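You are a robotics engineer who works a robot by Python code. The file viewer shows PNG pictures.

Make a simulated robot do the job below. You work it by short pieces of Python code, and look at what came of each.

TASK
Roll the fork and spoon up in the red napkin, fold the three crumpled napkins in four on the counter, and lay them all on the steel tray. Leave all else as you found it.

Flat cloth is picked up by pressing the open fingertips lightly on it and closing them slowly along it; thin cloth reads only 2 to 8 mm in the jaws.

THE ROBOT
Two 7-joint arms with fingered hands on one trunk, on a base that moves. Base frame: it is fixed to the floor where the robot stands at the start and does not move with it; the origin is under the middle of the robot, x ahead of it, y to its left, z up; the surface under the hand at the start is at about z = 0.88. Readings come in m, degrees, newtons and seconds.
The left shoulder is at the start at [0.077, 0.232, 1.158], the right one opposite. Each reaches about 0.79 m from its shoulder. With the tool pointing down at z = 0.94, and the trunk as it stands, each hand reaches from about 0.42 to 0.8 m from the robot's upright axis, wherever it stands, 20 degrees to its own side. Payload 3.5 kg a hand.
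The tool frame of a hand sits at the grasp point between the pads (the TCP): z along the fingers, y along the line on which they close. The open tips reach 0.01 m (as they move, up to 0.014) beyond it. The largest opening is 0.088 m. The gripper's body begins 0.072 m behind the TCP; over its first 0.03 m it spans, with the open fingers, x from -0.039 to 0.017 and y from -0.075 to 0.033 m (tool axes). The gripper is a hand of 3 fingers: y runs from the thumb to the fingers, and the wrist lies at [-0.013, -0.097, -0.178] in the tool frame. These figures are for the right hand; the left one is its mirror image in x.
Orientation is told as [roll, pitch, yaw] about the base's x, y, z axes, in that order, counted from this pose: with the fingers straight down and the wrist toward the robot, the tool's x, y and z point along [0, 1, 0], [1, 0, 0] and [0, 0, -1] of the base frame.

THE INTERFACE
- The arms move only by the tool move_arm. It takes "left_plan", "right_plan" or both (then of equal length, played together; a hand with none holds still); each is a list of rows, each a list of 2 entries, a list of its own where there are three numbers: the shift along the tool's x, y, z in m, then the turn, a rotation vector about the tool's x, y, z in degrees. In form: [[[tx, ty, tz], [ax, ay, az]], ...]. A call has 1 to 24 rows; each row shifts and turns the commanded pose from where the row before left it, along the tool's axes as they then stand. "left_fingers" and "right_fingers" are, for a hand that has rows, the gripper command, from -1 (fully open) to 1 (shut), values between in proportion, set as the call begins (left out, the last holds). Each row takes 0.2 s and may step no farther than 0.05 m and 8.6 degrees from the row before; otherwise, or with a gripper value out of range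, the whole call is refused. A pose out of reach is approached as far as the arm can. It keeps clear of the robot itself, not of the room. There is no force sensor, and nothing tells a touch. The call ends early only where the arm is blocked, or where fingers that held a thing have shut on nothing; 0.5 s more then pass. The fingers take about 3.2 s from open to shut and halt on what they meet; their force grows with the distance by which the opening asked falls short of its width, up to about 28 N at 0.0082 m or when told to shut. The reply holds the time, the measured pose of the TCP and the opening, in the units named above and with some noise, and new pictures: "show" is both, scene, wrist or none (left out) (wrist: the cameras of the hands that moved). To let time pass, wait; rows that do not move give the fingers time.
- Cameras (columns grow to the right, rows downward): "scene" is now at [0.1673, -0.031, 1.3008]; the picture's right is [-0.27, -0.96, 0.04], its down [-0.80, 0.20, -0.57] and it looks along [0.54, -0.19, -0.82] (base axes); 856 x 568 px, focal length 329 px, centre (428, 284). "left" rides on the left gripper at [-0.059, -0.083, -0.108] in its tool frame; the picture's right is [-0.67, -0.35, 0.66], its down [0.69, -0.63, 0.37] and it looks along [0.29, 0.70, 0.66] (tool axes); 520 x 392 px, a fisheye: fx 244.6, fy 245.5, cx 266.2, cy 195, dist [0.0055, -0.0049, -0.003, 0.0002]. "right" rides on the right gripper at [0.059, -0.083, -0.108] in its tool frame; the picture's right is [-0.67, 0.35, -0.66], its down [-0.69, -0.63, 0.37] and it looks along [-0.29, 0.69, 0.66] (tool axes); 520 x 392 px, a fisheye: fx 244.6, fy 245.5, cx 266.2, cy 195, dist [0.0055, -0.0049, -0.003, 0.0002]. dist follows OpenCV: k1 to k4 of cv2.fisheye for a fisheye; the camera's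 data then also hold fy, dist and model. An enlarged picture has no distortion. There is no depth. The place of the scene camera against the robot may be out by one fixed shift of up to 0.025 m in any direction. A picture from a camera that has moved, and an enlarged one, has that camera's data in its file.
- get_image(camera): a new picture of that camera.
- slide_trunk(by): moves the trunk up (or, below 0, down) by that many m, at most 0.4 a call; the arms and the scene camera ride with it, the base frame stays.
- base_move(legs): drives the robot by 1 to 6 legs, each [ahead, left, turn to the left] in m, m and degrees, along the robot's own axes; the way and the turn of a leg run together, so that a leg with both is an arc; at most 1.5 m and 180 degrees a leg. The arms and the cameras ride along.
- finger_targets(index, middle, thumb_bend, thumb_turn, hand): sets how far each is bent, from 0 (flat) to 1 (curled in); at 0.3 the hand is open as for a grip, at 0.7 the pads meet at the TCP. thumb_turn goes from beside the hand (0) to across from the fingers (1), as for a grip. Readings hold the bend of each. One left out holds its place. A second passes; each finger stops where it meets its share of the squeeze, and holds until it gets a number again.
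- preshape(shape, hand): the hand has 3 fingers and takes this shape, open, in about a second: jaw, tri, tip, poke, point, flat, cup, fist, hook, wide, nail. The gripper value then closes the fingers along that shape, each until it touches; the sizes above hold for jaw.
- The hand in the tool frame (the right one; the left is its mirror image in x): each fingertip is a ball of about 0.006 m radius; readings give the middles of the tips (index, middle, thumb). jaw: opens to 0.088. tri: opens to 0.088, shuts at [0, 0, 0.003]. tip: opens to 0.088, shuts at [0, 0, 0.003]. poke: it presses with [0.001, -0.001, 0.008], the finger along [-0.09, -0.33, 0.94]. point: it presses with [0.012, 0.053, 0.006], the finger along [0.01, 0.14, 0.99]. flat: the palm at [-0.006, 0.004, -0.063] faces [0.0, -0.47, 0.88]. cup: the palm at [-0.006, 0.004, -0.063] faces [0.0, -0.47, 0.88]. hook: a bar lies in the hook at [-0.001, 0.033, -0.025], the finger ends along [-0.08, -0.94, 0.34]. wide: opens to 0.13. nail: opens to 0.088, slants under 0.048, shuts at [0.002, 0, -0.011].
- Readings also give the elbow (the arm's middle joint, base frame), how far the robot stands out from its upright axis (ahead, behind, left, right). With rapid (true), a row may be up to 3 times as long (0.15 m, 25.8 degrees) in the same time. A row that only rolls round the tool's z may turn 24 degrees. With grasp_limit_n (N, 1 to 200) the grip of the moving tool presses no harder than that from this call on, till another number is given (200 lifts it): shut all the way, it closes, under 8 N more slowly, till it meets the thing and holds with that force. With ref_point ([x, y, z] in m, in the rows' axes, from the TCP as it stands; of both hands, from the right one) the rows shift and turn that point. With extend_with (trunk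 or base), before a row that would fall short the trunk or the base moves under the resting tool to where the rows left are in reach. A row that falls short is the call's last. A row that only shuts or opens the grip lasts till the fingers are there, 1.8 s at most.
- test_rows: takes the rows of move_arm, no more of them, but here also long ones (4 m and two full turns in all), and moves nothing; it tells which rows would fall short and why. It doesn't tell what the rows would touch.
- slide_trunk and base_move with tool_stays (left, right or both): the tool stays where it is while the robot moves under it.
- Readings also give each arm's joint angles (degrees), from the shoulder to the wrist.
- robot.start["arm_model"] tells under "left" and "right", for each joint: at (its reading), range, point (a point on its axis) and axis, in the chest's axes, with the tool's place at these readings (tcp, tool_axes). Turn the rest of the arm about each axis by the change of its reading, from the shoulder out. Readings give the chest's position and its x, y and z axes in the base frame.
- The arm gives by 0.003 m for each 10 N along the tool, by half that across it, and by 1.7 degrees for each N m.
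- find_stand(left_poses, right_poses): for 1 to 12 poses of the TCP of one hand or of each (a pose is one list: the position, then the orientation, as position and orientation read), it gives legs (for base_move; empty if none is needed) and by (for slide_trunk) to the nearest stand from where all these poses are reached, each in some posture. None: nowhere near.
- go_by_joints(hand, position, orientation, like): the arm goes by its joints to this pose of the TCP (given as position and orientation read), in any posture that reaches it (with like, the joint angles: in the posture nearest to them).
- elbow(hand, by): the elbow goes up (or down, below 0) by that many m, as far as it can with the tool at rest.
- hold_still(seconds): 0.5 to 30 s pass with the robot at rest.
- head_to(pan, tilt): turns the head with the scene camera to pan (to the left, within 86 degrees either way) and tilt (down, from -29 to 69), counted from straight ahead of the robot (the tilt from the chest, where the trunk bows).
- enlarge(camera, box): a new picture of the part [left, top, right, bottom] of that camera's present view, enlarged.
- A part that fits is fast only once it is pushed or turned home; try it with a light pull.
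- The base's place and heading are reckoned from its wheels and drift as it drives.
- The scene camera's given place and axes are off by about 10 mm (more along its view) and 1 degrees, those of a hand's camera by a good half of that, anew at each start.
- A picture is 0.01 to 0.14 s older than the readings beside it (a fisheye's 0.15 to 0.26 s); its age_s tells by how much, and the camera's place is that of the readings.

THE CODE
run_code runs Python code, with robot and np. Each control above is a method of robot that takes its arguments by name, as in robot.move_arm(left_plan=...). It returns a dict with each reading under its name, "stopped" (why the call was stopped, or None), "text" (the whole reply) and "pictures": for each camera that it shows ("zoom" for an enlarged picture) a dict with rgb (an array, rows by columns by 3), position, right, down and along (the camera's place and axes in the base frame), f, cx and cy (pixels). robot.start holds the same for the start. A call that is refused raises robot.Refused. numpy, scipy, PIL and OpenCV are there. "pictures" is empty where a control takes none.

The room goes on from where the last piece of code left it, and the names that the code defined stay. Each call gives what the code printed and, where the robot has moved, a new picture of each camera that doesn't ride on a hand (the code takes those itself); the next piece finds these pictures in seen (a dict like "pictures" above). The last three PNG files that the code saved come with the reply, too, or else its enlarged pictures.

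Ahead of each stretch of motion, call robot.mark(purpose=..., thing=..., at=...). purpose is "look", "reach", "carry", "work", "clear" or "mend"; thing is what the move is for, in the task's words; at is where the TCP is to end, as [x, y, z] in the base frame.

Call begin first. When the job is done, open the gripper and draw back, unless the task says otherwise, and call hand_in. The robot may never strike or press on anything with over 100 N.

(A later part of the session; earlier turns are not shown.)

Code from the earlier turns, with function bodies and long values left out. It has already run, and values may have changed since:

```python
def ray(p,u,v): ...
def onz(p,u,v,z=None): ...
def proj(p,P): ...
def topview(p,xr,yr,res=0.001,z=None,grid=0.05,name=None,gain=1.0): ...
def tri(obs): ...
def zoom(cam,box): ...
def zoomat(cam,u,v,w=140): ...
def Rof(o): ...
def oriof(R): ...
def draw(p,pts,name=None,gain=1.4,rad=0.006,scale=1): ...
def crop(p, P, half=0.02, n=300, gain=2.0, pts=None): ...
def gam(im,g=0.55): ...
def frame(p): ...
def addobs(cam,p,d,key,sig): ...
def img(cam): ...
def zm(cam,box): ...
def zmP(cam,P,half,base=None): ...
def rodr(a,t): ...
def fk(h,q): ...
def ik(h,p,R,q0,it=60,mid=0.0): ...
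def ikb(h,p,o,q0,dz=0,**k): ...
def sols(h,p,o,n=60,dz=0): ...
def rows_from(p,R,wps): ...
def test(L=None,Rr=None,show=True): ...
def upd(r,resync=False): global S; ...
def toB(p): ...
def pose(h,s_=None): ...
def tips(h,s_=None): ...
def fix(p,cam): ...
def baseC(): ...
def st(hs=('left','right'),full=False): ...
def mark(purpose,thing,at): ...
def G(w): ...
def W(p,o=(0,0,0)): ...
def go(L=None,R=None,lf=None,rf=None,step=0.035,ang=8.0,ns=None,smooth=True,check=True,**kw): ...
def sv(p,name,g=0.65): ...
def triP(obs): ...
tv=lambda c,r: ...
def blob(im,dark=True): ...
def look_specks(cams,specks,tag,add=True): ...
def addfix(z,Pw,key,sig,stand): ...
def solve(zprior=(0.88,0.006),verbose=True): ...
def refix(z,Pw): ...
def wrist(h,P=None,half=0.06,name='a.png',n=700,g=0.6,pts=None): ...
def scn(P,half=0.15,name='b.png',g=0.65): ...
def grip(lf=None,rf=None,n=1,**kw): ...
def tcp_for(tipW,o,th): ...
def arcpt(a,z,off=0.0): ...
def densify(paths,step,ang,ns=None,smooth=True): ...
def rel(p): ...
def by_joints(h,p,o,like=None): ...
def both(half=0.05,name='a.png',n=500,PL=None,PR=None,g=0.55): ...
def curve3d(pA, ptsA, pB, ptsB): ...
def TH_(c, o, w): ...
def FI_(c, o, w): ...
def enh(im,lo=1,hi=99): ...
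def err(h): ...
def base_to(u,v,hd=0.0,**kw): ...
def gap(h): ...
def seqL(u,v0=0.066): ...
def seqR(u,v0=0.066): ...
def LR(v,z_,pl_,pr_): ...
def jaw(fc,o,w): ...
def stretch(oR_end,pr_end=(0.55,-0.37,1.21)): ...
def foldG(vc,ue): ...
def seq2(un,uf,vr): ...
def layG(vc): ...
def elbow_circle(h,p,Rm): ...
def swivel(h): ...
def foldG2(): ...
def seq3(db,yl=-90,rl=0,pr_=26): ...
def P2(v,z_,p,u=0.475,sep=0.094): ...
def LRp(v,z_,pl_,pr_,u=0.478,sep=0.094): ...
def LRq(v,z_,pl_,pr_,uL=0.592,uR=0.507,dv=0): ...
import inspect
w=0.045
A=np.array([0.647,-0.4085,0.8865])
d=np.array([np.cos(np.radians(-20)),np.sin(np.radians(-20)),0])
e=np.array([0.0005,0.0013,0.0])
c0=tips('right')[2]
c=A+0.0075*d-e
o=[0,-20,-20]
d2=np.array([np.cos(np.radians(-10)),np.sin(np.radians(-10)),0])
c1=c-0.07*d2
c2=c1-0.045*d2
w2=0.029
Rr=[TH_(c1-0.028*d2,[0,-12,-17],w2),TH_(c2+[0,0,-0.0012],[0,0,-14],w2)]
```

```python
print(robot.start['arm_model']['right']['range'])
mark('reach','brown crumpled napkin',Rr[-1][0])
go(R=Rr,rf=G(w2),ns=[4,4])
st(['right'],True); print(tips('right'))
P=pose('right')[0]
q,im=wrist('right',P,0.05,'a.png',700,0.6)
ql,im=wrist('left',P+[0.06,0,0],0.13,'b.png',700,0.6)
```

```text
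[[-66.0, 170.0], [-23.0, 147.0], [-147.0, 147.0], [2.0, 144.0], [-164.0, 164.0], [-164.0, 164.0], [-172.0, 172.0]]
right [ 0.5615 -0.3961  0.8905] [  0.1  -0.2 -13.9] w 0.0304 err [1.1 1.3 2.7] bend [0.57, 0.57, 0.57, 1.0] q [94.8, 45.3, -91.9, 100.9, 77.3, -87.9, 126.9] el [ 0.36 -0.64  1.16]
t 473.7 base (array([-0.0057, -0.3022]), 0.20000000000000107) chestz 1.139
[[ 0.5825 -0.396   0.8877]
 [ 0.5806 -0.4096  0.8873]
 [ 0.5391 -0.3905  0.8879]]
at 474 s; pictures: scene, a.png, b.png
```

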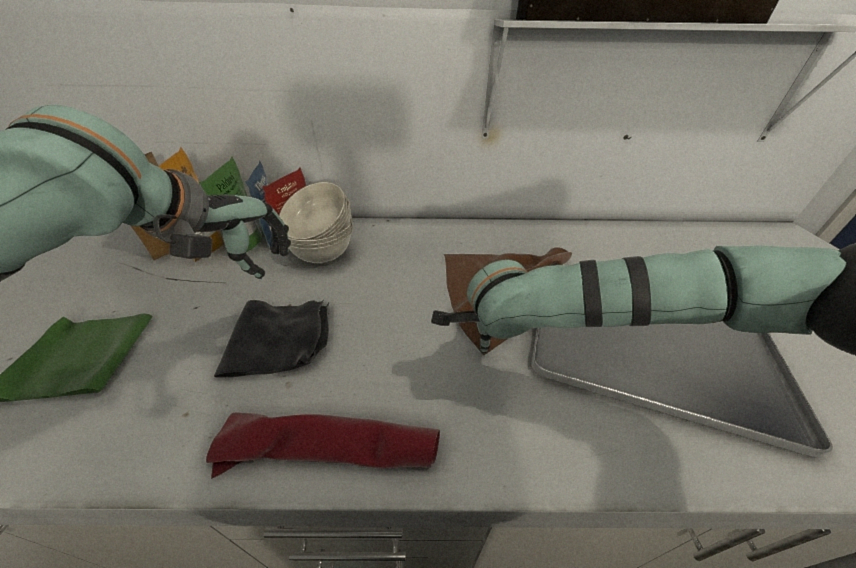

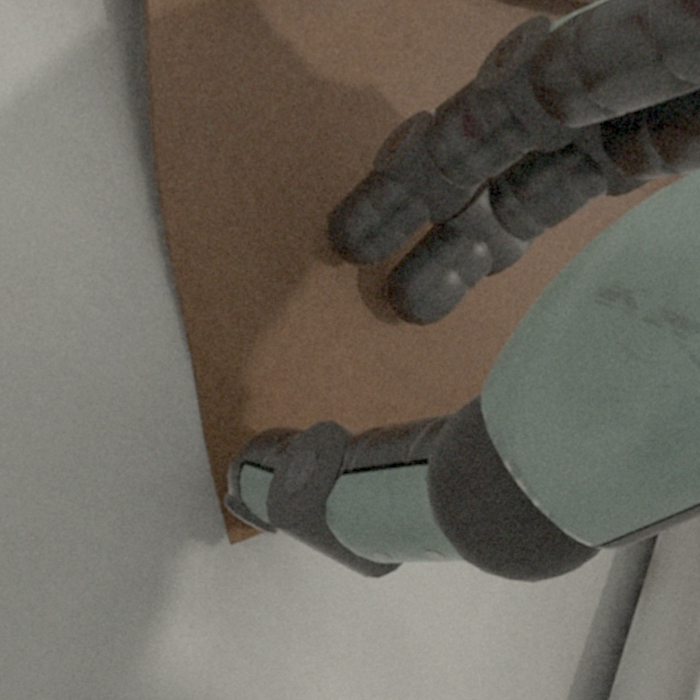

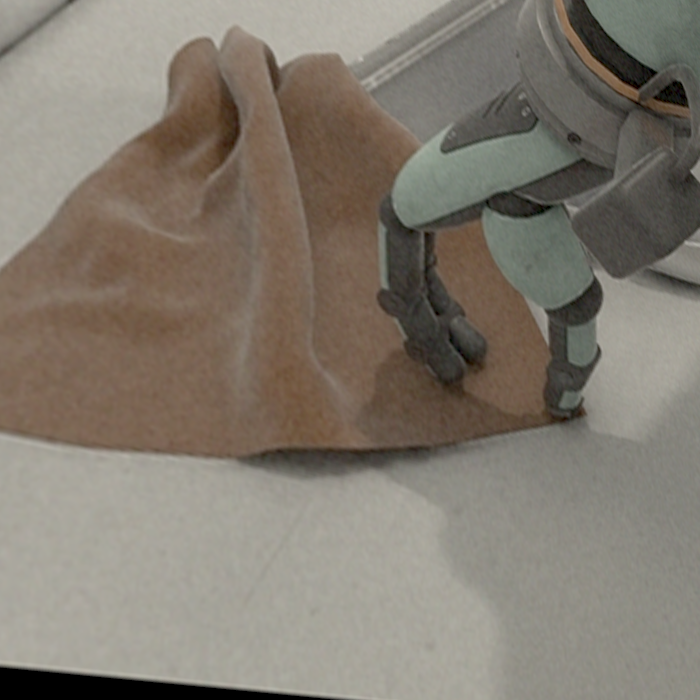

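```python
o=[0,0,-14]; y=Rof(o)[:,1]
P0=Rr[-1][0]
mark('work','brown crumpled napkin',P0+0.012*y+[0,0,0.03])
go(R=[W(P0+0.012*y,o)],rf=1,ns=[5],smooth=False,grasp_limit_n=15)
grip(rf=1)
print(gap('right'))
q,im=wrist('right',pose('right')[0],0.04,'c.png',600,0.6)
go(R=[W(P0+0.012*y+[0,0,0.03],o)],ns=[3])
print(gap('right')); st(['right'],True)
P=pose('right')[0]
q,im=wrist('right',P,0.05,'a.png',700,0.6)
ql,im=wrist('left',P+[0.03,0,0],0.09,'b.png',700,0.6)
```

```text
[12.3 14.6]
[11.2 13.1]
right [ 0.5725 -0.3997  0.9177] [  0.   -0.2 -13.9] w 0.0026 err [ 0.5  0.6 -0.1] bend [0.68, 0.71, 0.71, 1.0] q [97.0, 46.7, -90.2, 99.9, 80.9, -88.5, 123.5] el [ 0.36 -0.64  1.18]
t 477.6 base (array([-0.0057, -0.3022]), 0.20000000000000107) chestz 1.1389
at 478 s; pictures: scene, c.png, a.png, b.png
```

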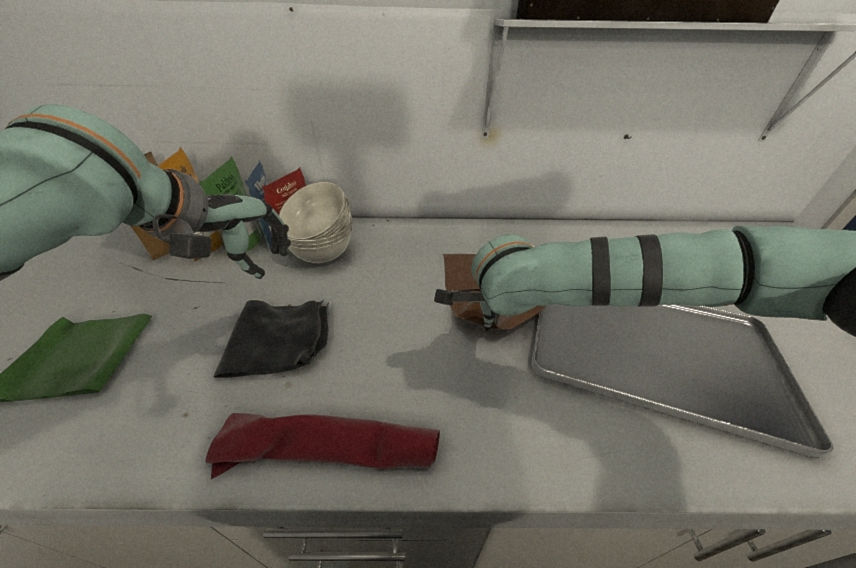

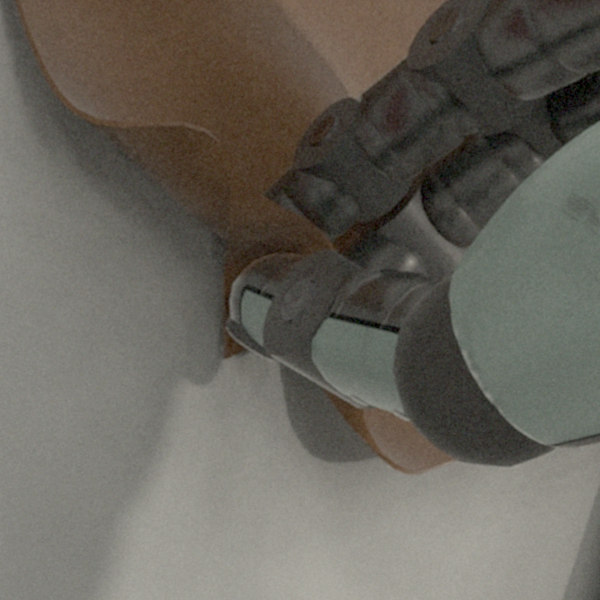

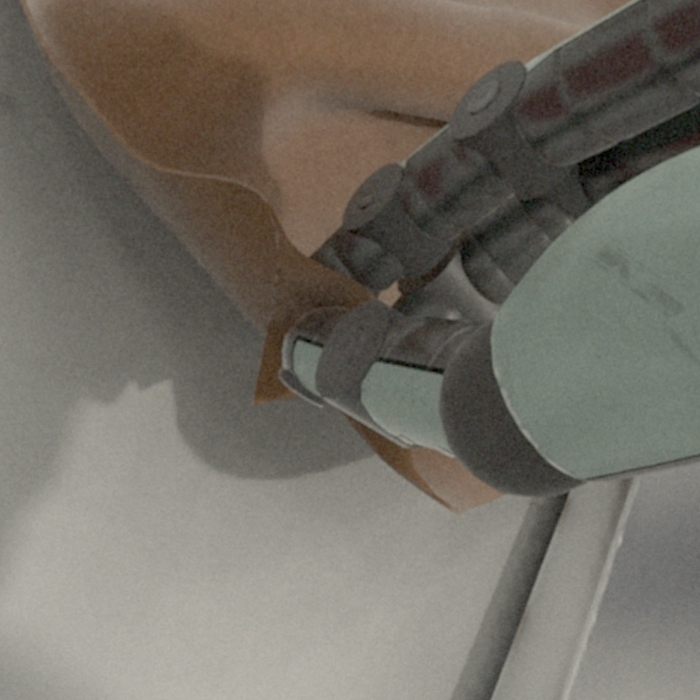

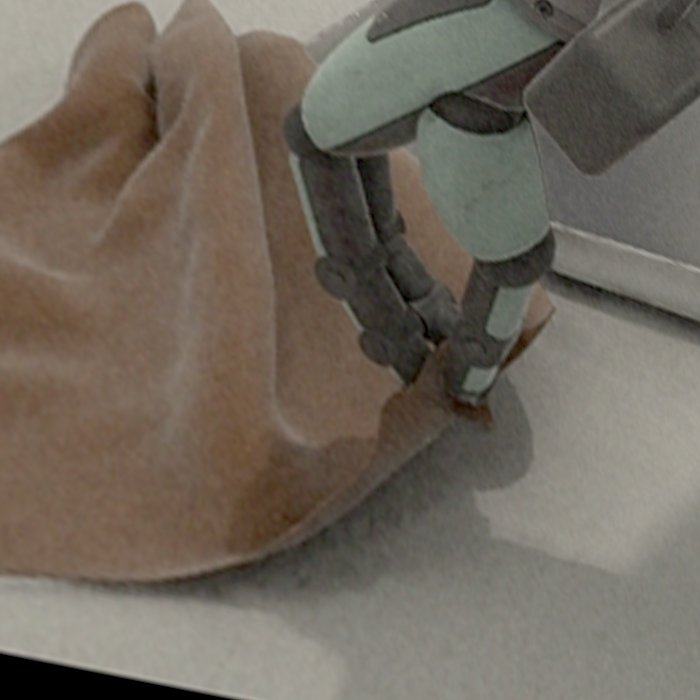

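```python
Rr=[W([0.61,-0.42,1.02],[0,-8,-8]),W([0.61,-0.41,1.16],[5,-18,5]),W([0.56,-0.36,1.27],[8,-25,15]),W([0.53,-0.34,1.31],[8,-25,15])]
test(None,Rr)
mark('work','brown crumpled napkin',Rr[-1][0])
go(R=Rr,step=0.03)
print(gap('right')); st(['left','right'],True)
robot.hold_still(0.5)
p=img('scene')
pS=scn([0.54,-0.34,1.12],0.22,'b.png',0.6)
ql,im=wrist('left',[0.54,-0.34,1.08],0.22,'a.png',700,0.6)
```

```text
ok
[12.9 12.1]
left [ 0.5319 -0.0862  1.0702] [  0.   -9.8 -20.2] w 0.0308 err [ 0.2  2.8 -0.6] bend [0.57, 0.56, 0.56, 1.0] q [63.7, 71.8, -30.5, 117.5, 92.5, -86.7, 62.6] el [0.25 0.18 1.13]
right [ 0.53   -0.3388  1.3093] [  7.9 -24.9  15. ] w 0.0022 err [ 0.   1.2 -0.7] bend [0.7, 0.71, 0.71, 1.0] q [125.3, 61.0, -67.7, 100.3, 100.2, -81.2, 86.4] el [ 0.29 -0.67  1.33]
t 481.6 base (array([-0.0057, -0.3022]), 0.20000000000000107) chestz 1.1389
Traceback (most recent call last):
  File "code216", line 6, in <module>
    robot.hold_still(0.5)
    ~~~~~~~~~~~~~~~~^^^^^
TypeError: Robot.__getattr__.<locals>.call() takes 0 positional arguments but 1 was given
at 482 s; pictures: scene
```

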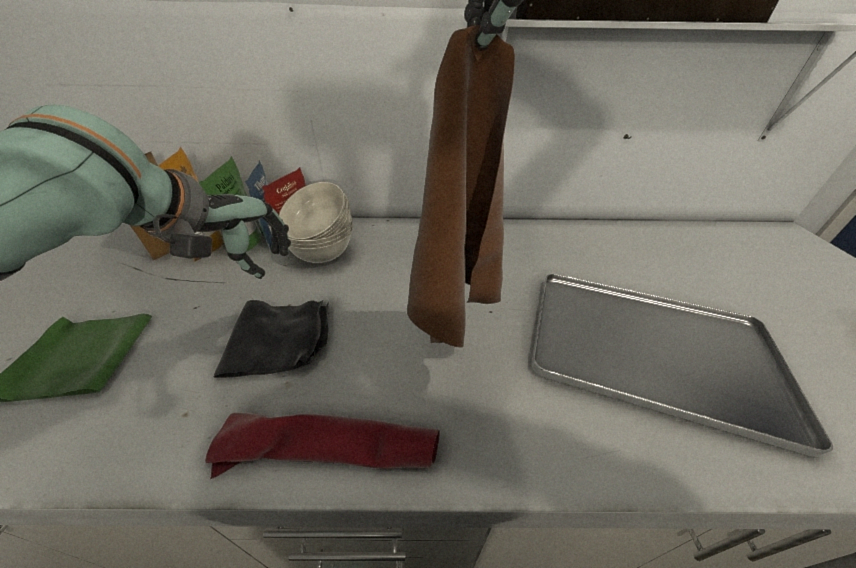

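```python
import time; time.sleep(1.5)
pS=scn([0.54,-0.34,1.12],0.22,'b.png',0.55)
ql,im=wrist('left',[0.54,-0.34,1.08],0.24,'a.png',700,0.55)
qr,im=wrist('right',[0.54,-0.34,1.08],0.14,'c.png',700,0.55)
```

```text
at 486 s; pictures: b.png, a.png, c.png
```

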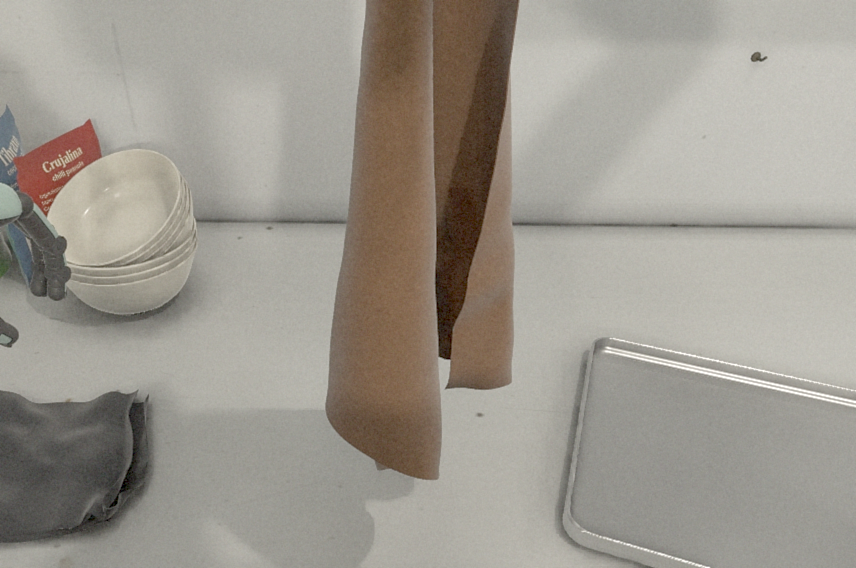

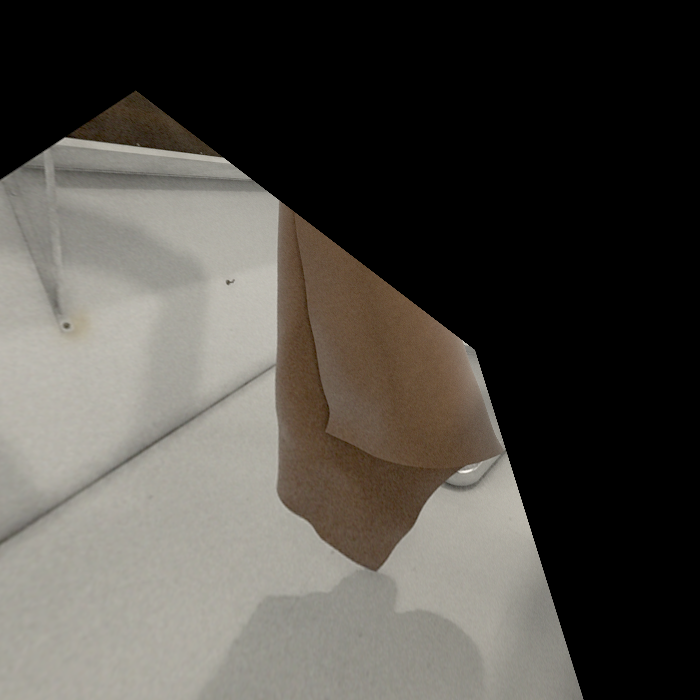

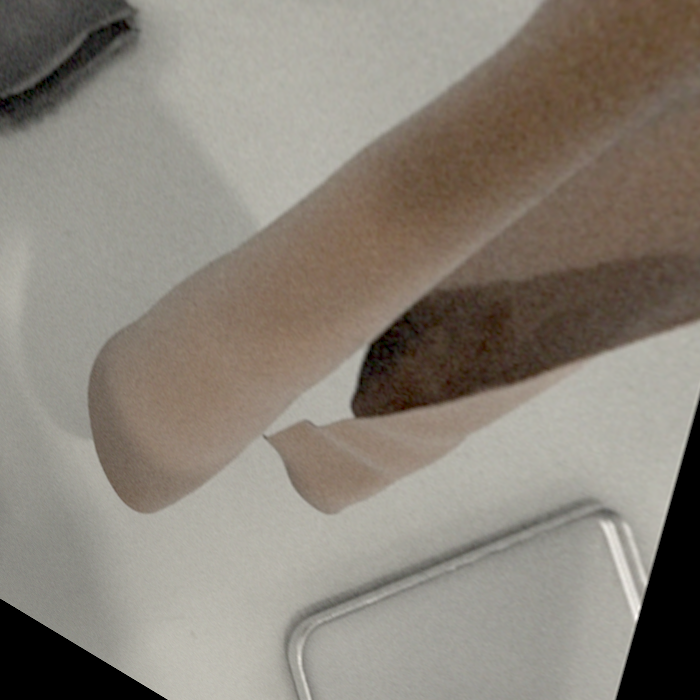

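```python
Rr=[W([0.535,-0.345,1.315],[4,-28,55]),W([0.54,-0.35,1.315],[0,-30,95])]
Ll=[W([0.515,-0.11,1.06],[-42,-5,-10]),W([0.50,-0.15,1.035],[-82,0,0])]
test(Ll,Rr)
mark('reach','brown crumpled napkin',Ll[-1][0])
go(L=Ll,R=Rr,lf=G(0.03),ns=[7,7])
print(gap('right')); st(['left','right'],True)
time.sleep(2.5)
pS=scn([0.52,-0.31,1.08],0.18,'b.png',0.55)
ql,im=wrist('left',[0.52,-0.31,1.04],0.14,'a.png',700,0.55)
qr,im=wrist('right',[0.52,-0.31,1.04],0.14,'c.png',700,0.55)
```

```text
ok
[11.6 11.2]
left [ 0.501  -0.1487  1.0341] [-82.2   0.1   0.2] w 0.0308 err [ 1.   1.3 -0.9] bend [0.57, 0.56, 0.56, 1.0] q [23.9, 52.8, -10.0, 116.2, 102.7, -36.7, 63.1] el [0.16 0.17 0.96]
right [ 0.5405 -0.3484  1.3145] [  0.2 -30.   94.9] w 0.002 err [ 0.5  1.6 -0.5] bend [0.7, 0.71, 0.7, 1.0] q [104.5, 38.8, -26.8, 50.8, 156.9, -110.3, -5.6] el [ 0.36 -0.6   1.23]
t 490.2 base (array([-0.0057, -0.3022]), 0.20000000000000107) chestz 1.1383
at 490 s; pictures: scene, b.png, a.png, c.png
```

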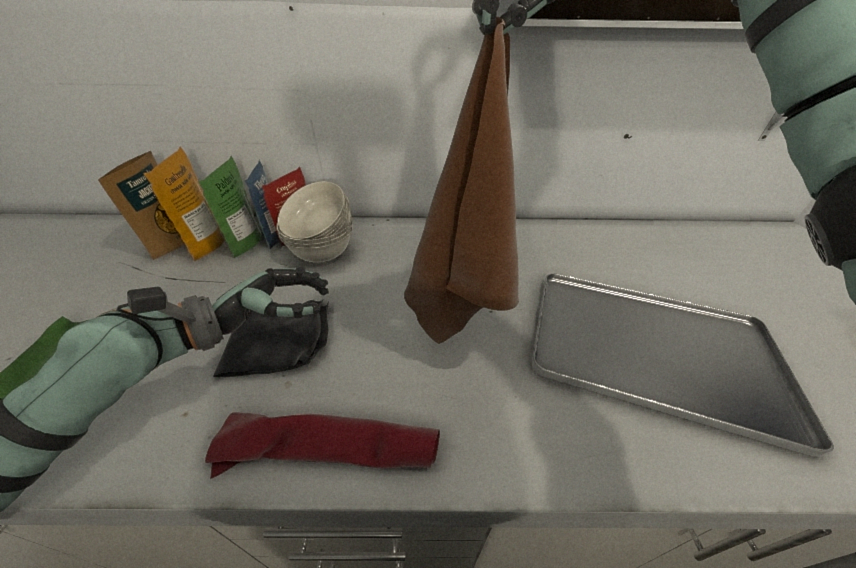

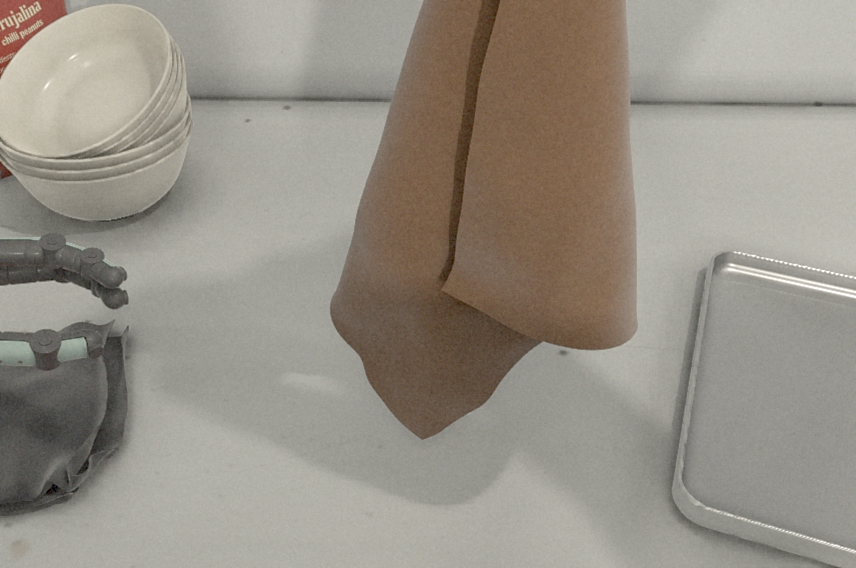

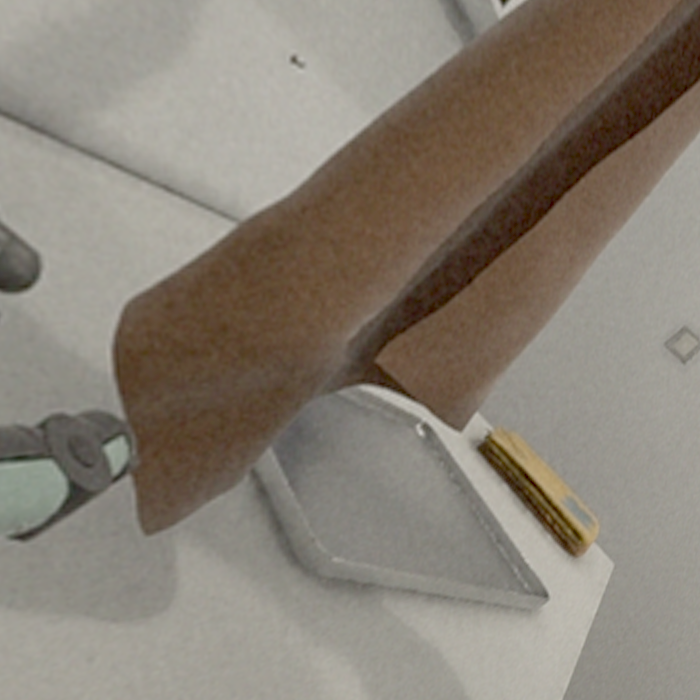

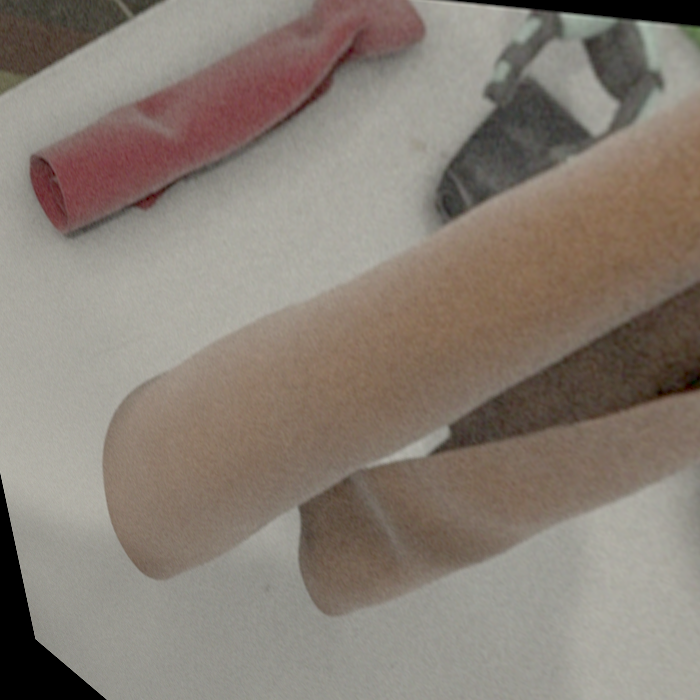

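```python
B,res=tri([(pS,441,289),(ql,376,361)]); print(B,res)
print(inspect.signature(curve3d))
print(curve3d(pS,[(460,299),(490,316),(540,340)],ql,[(376,361),(420,398),(460,430),(466,428)]))
print(curve3d(pS,[(453,265),(462,200),(478,100)],ql,[(376,361),(390,340),(470,285),(560,200),(620,150),(700,80)]))
print('C',tri([(pS,423,438),(ql,148,534)]))
print('leftmost',tri([(pS,331,308),(ql,122,312)]))
q2,im=wrist('left',B,0.05,'a.png',700,0.45)
p2=scn(B,0.06,'b.png',0.5)
```

```text
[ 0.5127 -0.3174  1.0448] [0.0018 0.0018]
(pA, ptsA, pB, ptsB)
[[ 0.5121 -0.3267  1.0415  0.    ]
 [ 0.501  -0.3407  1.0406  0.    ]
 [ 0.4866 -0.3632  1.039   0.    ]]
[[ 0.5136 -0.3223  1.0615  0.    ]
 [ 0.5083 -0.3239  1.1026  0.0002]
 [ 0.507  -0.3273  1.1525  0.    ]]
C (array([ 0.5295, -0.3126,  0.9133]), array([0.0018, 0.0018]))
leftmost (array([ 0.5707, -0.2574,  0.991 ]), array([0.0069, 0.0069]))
at 490 s; pictures: a.png, b.png
```

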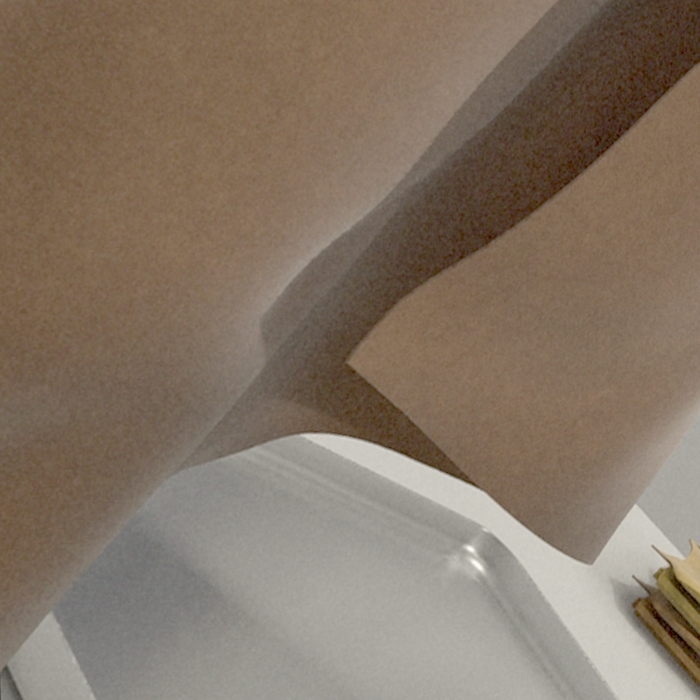

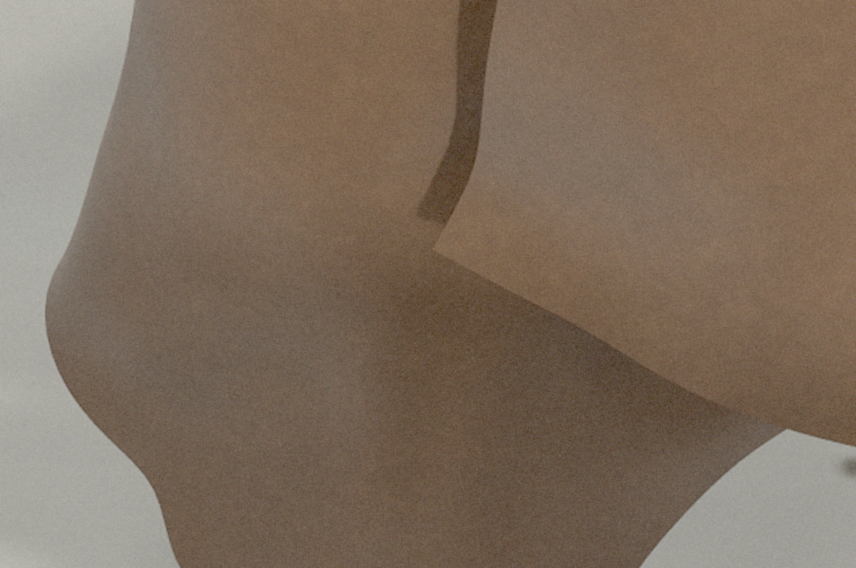

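```python
print('B',tri([(p2,433,250),(q2,346,364)]))
print('kink',tri([(p2,472,178),(q2,402,298)]))
print('shadow',tri([(p2,417,215),(q2,260,322)]))
print('shadow kink',tri([(p2,452,135),(q2,310,258)]))
print(curve3d(p2,[(500,286),(600,340),(700,393)],q2,[(346,364),(420,432),(490,494),(540,538),(592,563)]))
print(curve3d(p2,[(660,540),(700,490),(760,445)],q2,[(0,670),(50,610),(170,475),(240,450),(310,433),(360,438),(480,487)]))
print(ql['position'])
```

```text
B (array([ 0.5128, -0.3176,  1.0441]), array([0.0016, 0.0016]))
kink (array([ 0.5154, -0.3226,  1.0555]), array([0.0014, 0.0014]))
shadow (array([ 0.5262, -0.3159,  1.0391]), array([0.0018, 0.0018]))
shadow kink (array([ 0.5298, -0.3207,  1.0503]), array([0.0024, 0.0024]))
[[ 0.5115 -0.3271  1.0409  0.    ]
 [ 0.5026 -0.3407  1.0391  0.    ]
 [ 0.4939 -0.3539  1.0375  0.    ]]
[[ 0.533  -0.3582  0.9682  0.    ]
 [ 0.5358 -0.3641  0.9768  0.0002]
 [ 0.5398 -0.3734  0.9832  0.0002]]
[ 0.4206 -0.055   1.1077]
at 490 s; pictures: none, as the robot has not moved
```

```python
oL=[-85,0,7]; wl=0.03; e=np.array([0.001,0.0013,-0.0009])
Ll=[FI_(np.array([0.512,-0.25,1.025])-e,oL,wl),FI_(np.array([0.513,-0.325,1.020])-e,oL,wl)]
test(Ll+[FI_(np.array([0.517,-0.343,1.054])-e,oL,wl)],None)
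mark('reach','brown crumpled napkin',Ll[-1][0])
go(L=Ll,ns=[4,5])
st(['left'],True); print(tips('left'))
time.sleep(1.0)
q2,im=wrist('left',B,0.05,'a.png',700,0.45)
p2=scn(B,0.07,'b.png',0.5)
```

```text
ok
left [ 0.4916 -0.325   1.0206] [-85.    0.1   6.9] w 0.0308 err [ 1.   0.9 -0.6] bend [0.57, 0.56, 0.56, 1.0] q [28.7, 17.4, -23.0, 121.0, 43.2, -49.0, 99.9] el [0.19 0.   0.87]
t 493.2 base (array([-0.0057, -0.3022]), 0.20000000000000107) chestz 1.1385
[[ 0.5135 -0.3261  1.025 ]
 [ 0.5127 -0.325   1.0115]
 [ 0.4704 -0.3294  1.0205]]
at 493 s; pictures: scene, a.png, b.png
```

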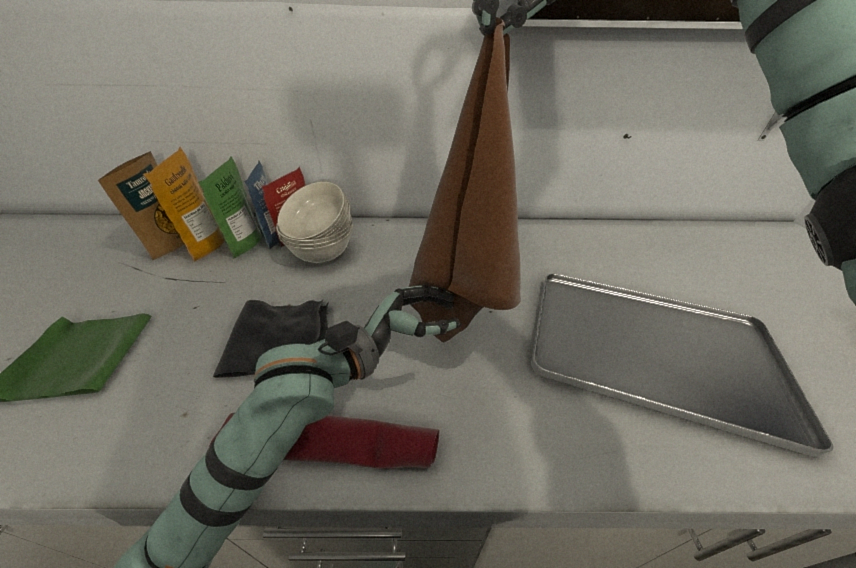

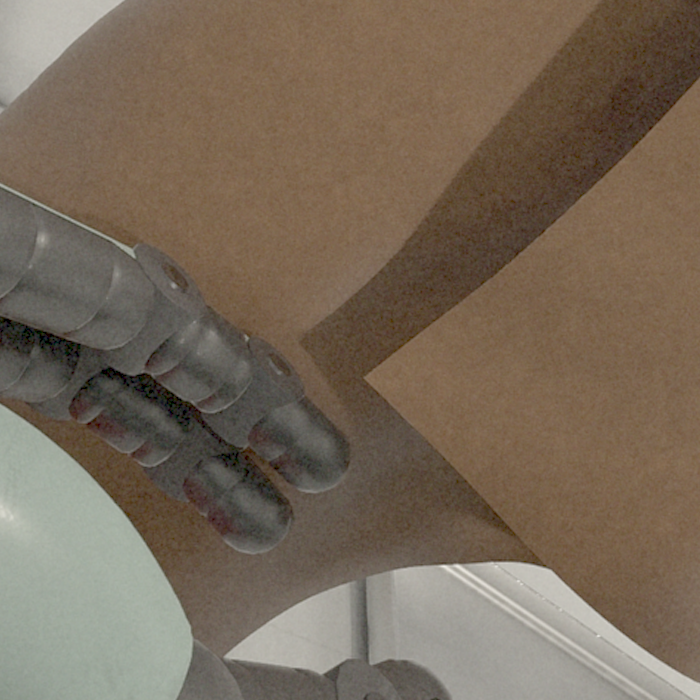

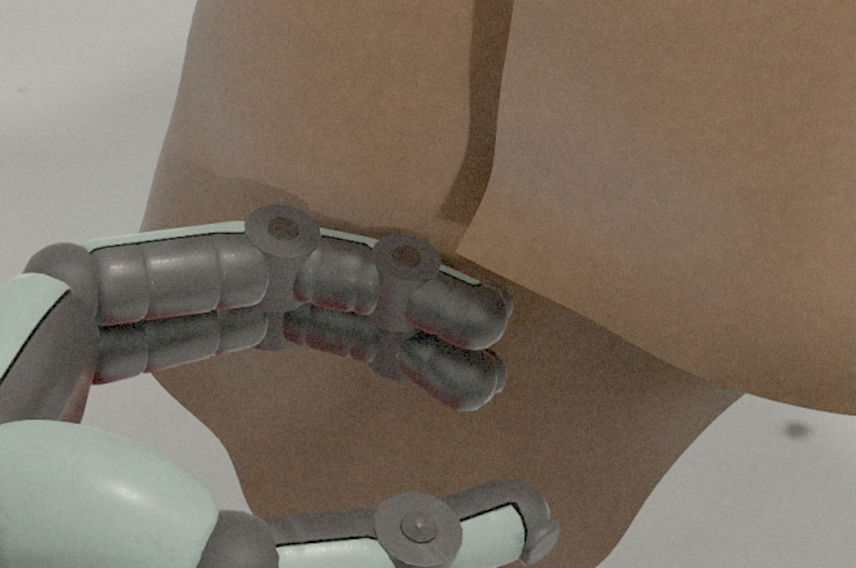

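```python
print('B',tri([(p2,456,254),(q2,364,377)]))
print('shadow',tri([(p2,440,215),(q2,300,342)]))
print(curve3d(p2,[(520,288),(600,330),(680,372)],q2,[(364,377),(440,455),(510,530),(560,580),(630,635),(700,675)]))
print(curve3d(p2,[(488,185),(497,110),(510,20)],q2,[(364,377),(430,325),(500,270),(580,195),(700,78)]))
print('index tip',tri([(p2,478,318),(q2,310,455)]),tips('left')[0])
```

```text
B (array([ 0.5134, -0.3221,  1.0426]), array([0.001, 0.001]))
shadow (array([ 0.5309, -0.3206,  1.0359]), array([0.0014, 0.0014]))
[[ 0.5093 -0.3322  1.0402  0.    ]
 [ 0.5015 -0.3448  1.0383  0.    ]
 [ 0.4938 -0.3571  1.0366  0.    ]]
[[ 0.5122 -0.326   1.0594  0.    ]
 [ 0.5091 -0.3262  1.0769  0.    ]
 [ 0.508  -0.327   1.0948  0.    ]]
index tip (array([ 0.5168, -0.3268,  1.0253]), array([0.0011, 0.0011])) [ 0.5135 -0.3261  1.025 ]
at 493 s; pictures: none, as the robot has not moved
```

```python
e=np.array([0.001,0.001,-0.0006])
Ll=[FI_(np.array([0.514,-0.343,1.030])-e,oL,wl),FI_(np.array([0.514,-0.347,1.056])-e,oL,wl)]
mark('reach','brown crumpled napkin',Ll[-1][0])
go(L=Ll,ns=[2,3])
st(['left'],True); print(tips('left'))
P=pose('left')[0]
q2,im=wrist('left',P,0.05,'a.png',700,0.45)
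p2=scn(P,0.07,'b.png',0.5)
```

```text
left [ 0.4917 -0.3463  1.0565] [-85.    0.1   6.9] w 0.0308 err [ 0.1  1.3 -0.4] bend [0.57, 0.56, 0.56, 1.0] q [33.8, 12.8, -22.4, 122.1, 42.0, -57.8, 105.5] el [ 0.22 -0.02  0.88]
t 494.8 base (array([-0.0057, -0.3022]), 0.20000000000000107) chestz 1.1385
[[ 0.5136 -0.3474  1.0609]
 [ 0.5129 -0.3463  1.0474]
 [ 0.4705 -0.3507  1.0564]]
at 495 s; pictures: scene, a.png, b.png
```

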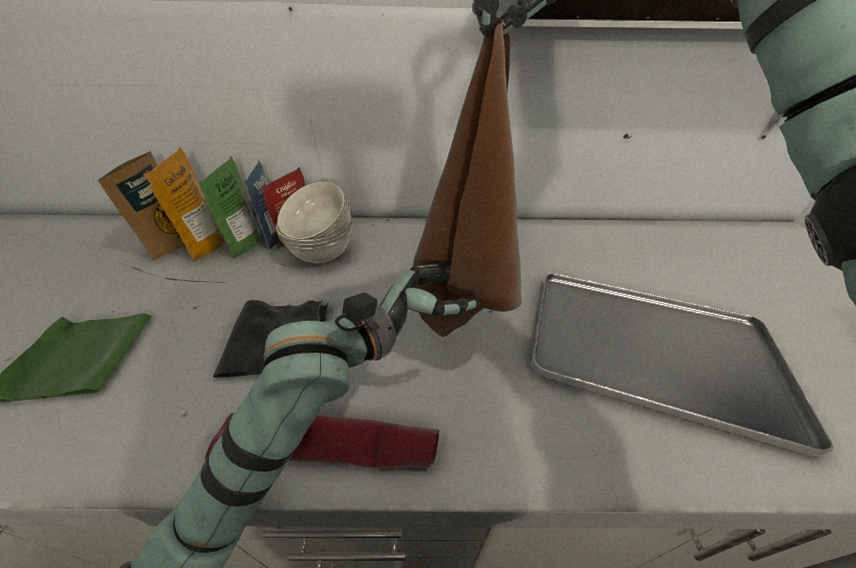

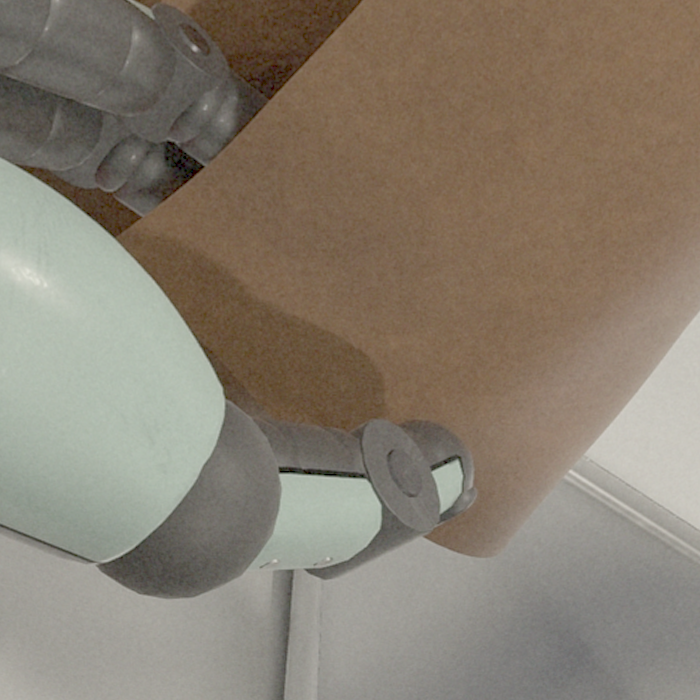

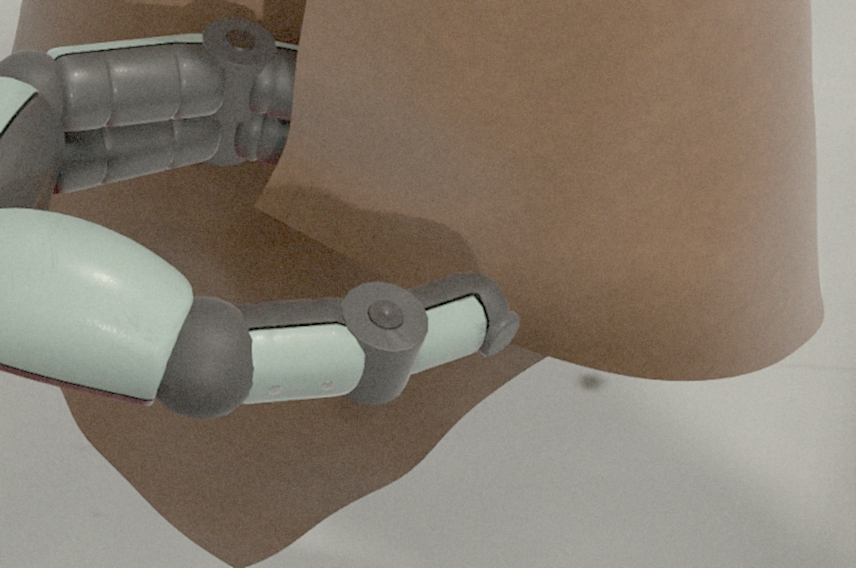

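```python
P0=Ll[-1][0]+np.array([0.008,0.002,0])
mark('work','brown crumpled napkin',P0)
go(L=[W(P0,oL)],lf=1,ns=[5],smooth=False,grasp_limit_n=15)
grip(lf=1)
print(gap('left'),gap('right'))
q2,im=wrist('left',P0,0.05,'a.png',700,0.45)
p2=scn(P0,0.07,'b.png',0.5)
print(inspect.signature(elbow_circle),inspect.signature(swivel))
```

```text
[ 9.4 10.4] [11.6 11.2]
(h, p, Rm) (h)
at 498 s; pictures: scene, a.png, b.png
```

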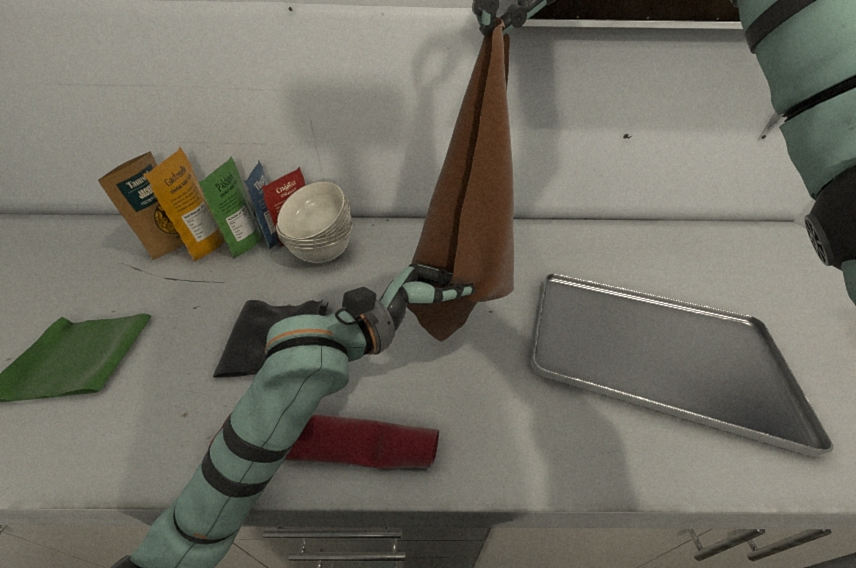

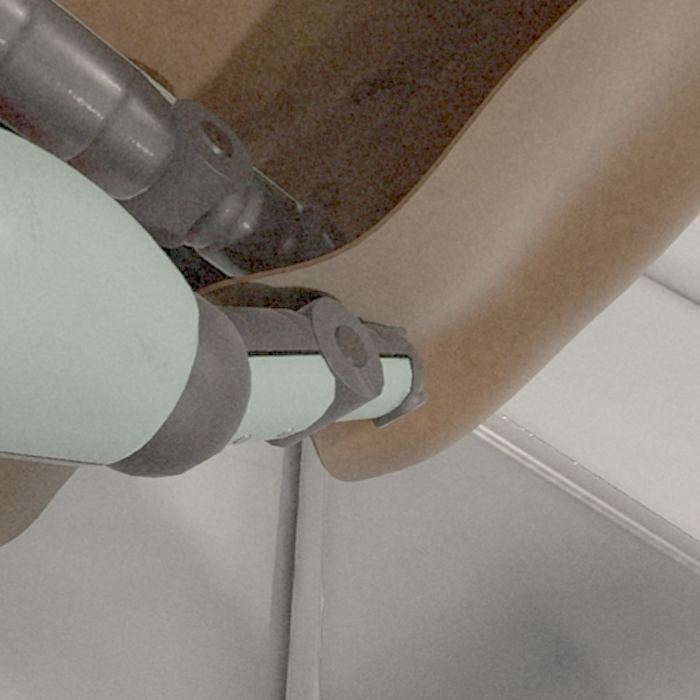

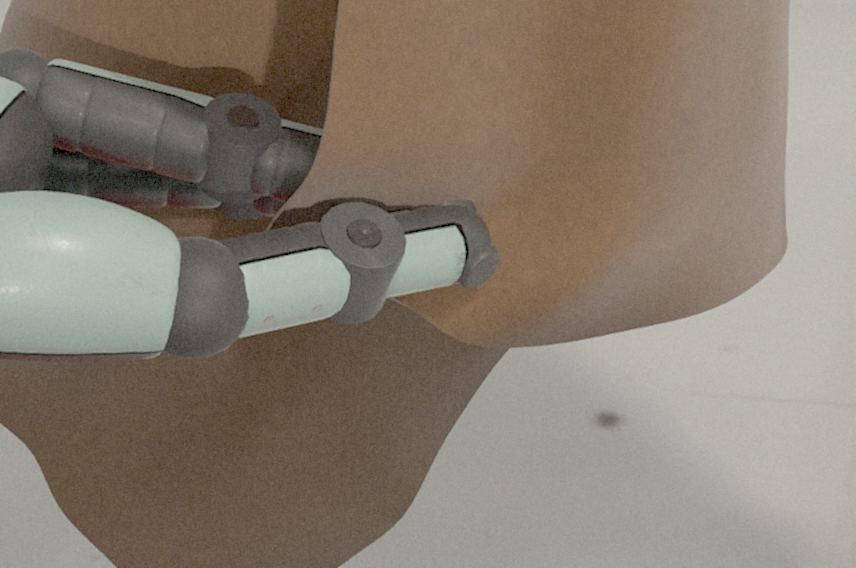

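```python
mark('work','brown crumpled napkin',[0.58,-0.172,1.22])
r=robot.elbow(hand='left',by=0.16); upd(r)
st(['left'],True)
Ll=[];Rr=[]
for f,phi,dist in ((0.2,18,0.252),(0.45,40,0.25),(0.72,65,0.25),(1.0,90,0.25)):
    mid=np.array([0.52,-0.347,1.185])*(1-f)+np.array([0.58,-0.297,1.225])*f
    s=np.array([-0.15*(1-f),np.sin(np.radians(phi)),-np.cos(np.radians(phi))]); s=s/np.linalg.norm(s)*dist/2
    Ll.append(W(mid+s,[-85+65*f,-10*f,7-17*f]))
    fr=min(1,f*1.25)
    Rr.append(W(mid-s,[20*f,-30+20*f,95-85*fr]))
    print(Ll[-1][0],Rr[-1][0])
test(Ll,Rr)
```

```text
left [ 0.5001 -0.3439  1.0565] [-85.2  -0.    7. ] w 0.0 err [ 0.5  1.7 -0.4] bend [0.7, 0.71, 0.7, 1.0] q [62.6, 48.5, -59.2, 122.0, 7.4, -42.4, 171.7] el [0.31 0.1  1.04]
t 499.7 base (array([-0.0057, -0.3022]), 0.20000000000000107) chestz 1.1382
[ 0.517  -0.2983  1.074 ] [ 0.547  -0.3757  1.312 ]
[ 0.5367 -0.2444  1.1076] [ 0.5573 -0.4046  1.2984]
[ 0.558  -0.1978  1.161 ] [ 0.5684 -0.4242  1.2666]
[ 0.58  -0.172  1.225] [ 0.58  -0.422  1.225]
ok
at 500 s; pictures: scene
```

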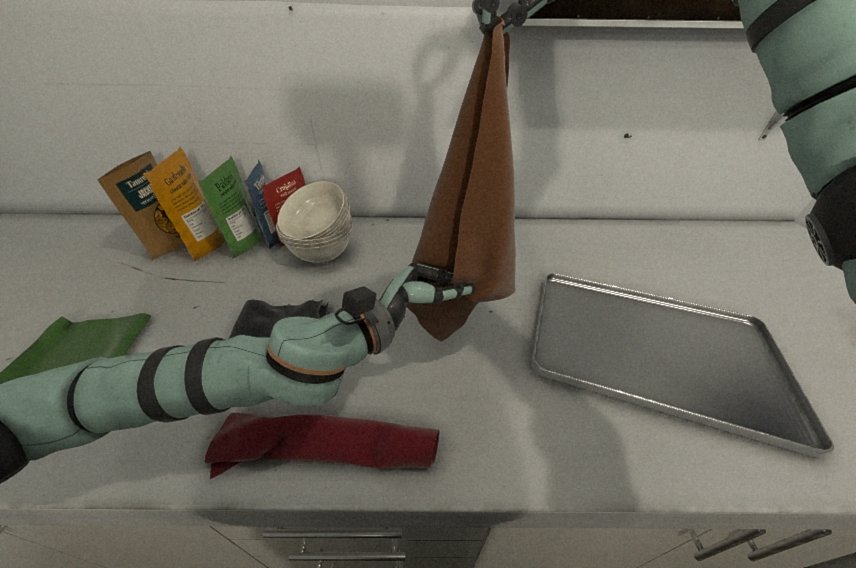

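```python
go(L=Ll,R=Rr,ns=[5,5,5,5])
st(['left','right'],True); print(gap('left'),gap('right'))
time.sleep(1.5)
pS=scn([0.58,-0.30,1.10],0.24,'b.png',0.55)
ql,qr=both(0.06,'a.png',600)
```

```text
left [ 0.58   -0.1705  1.2249] [-20.3 -10.1  -9.8] w 0.0 err [-0.   1.5 -0.1] bend [0.7, 0.72, 0.7, 1.0] q [129.3, 71.8, -95.0, 93.8, 119.9, -56.1, 62.8] el [0.25 0.11 1.32]
right [ 0.5804 -0.4217  1.2245] [19.8 -9.9 10. ] w 0.002 err [ 0.4  0.3 -0.5] bend [0.7, 0.71, 0.7, 1.0] q [98.8, 63.0, -47.9, 93.0, 108.1, -86.4, 76.2] el [ 0.31 -0.71  1.23]
t 504.8 base (array([-0.0057, -0.3022]), 0.20000000000000107) chestz 1.1385
[9.5 8.7] [11.1 11.4]
at 506 s; pictures: scene, b.png, a.png
```

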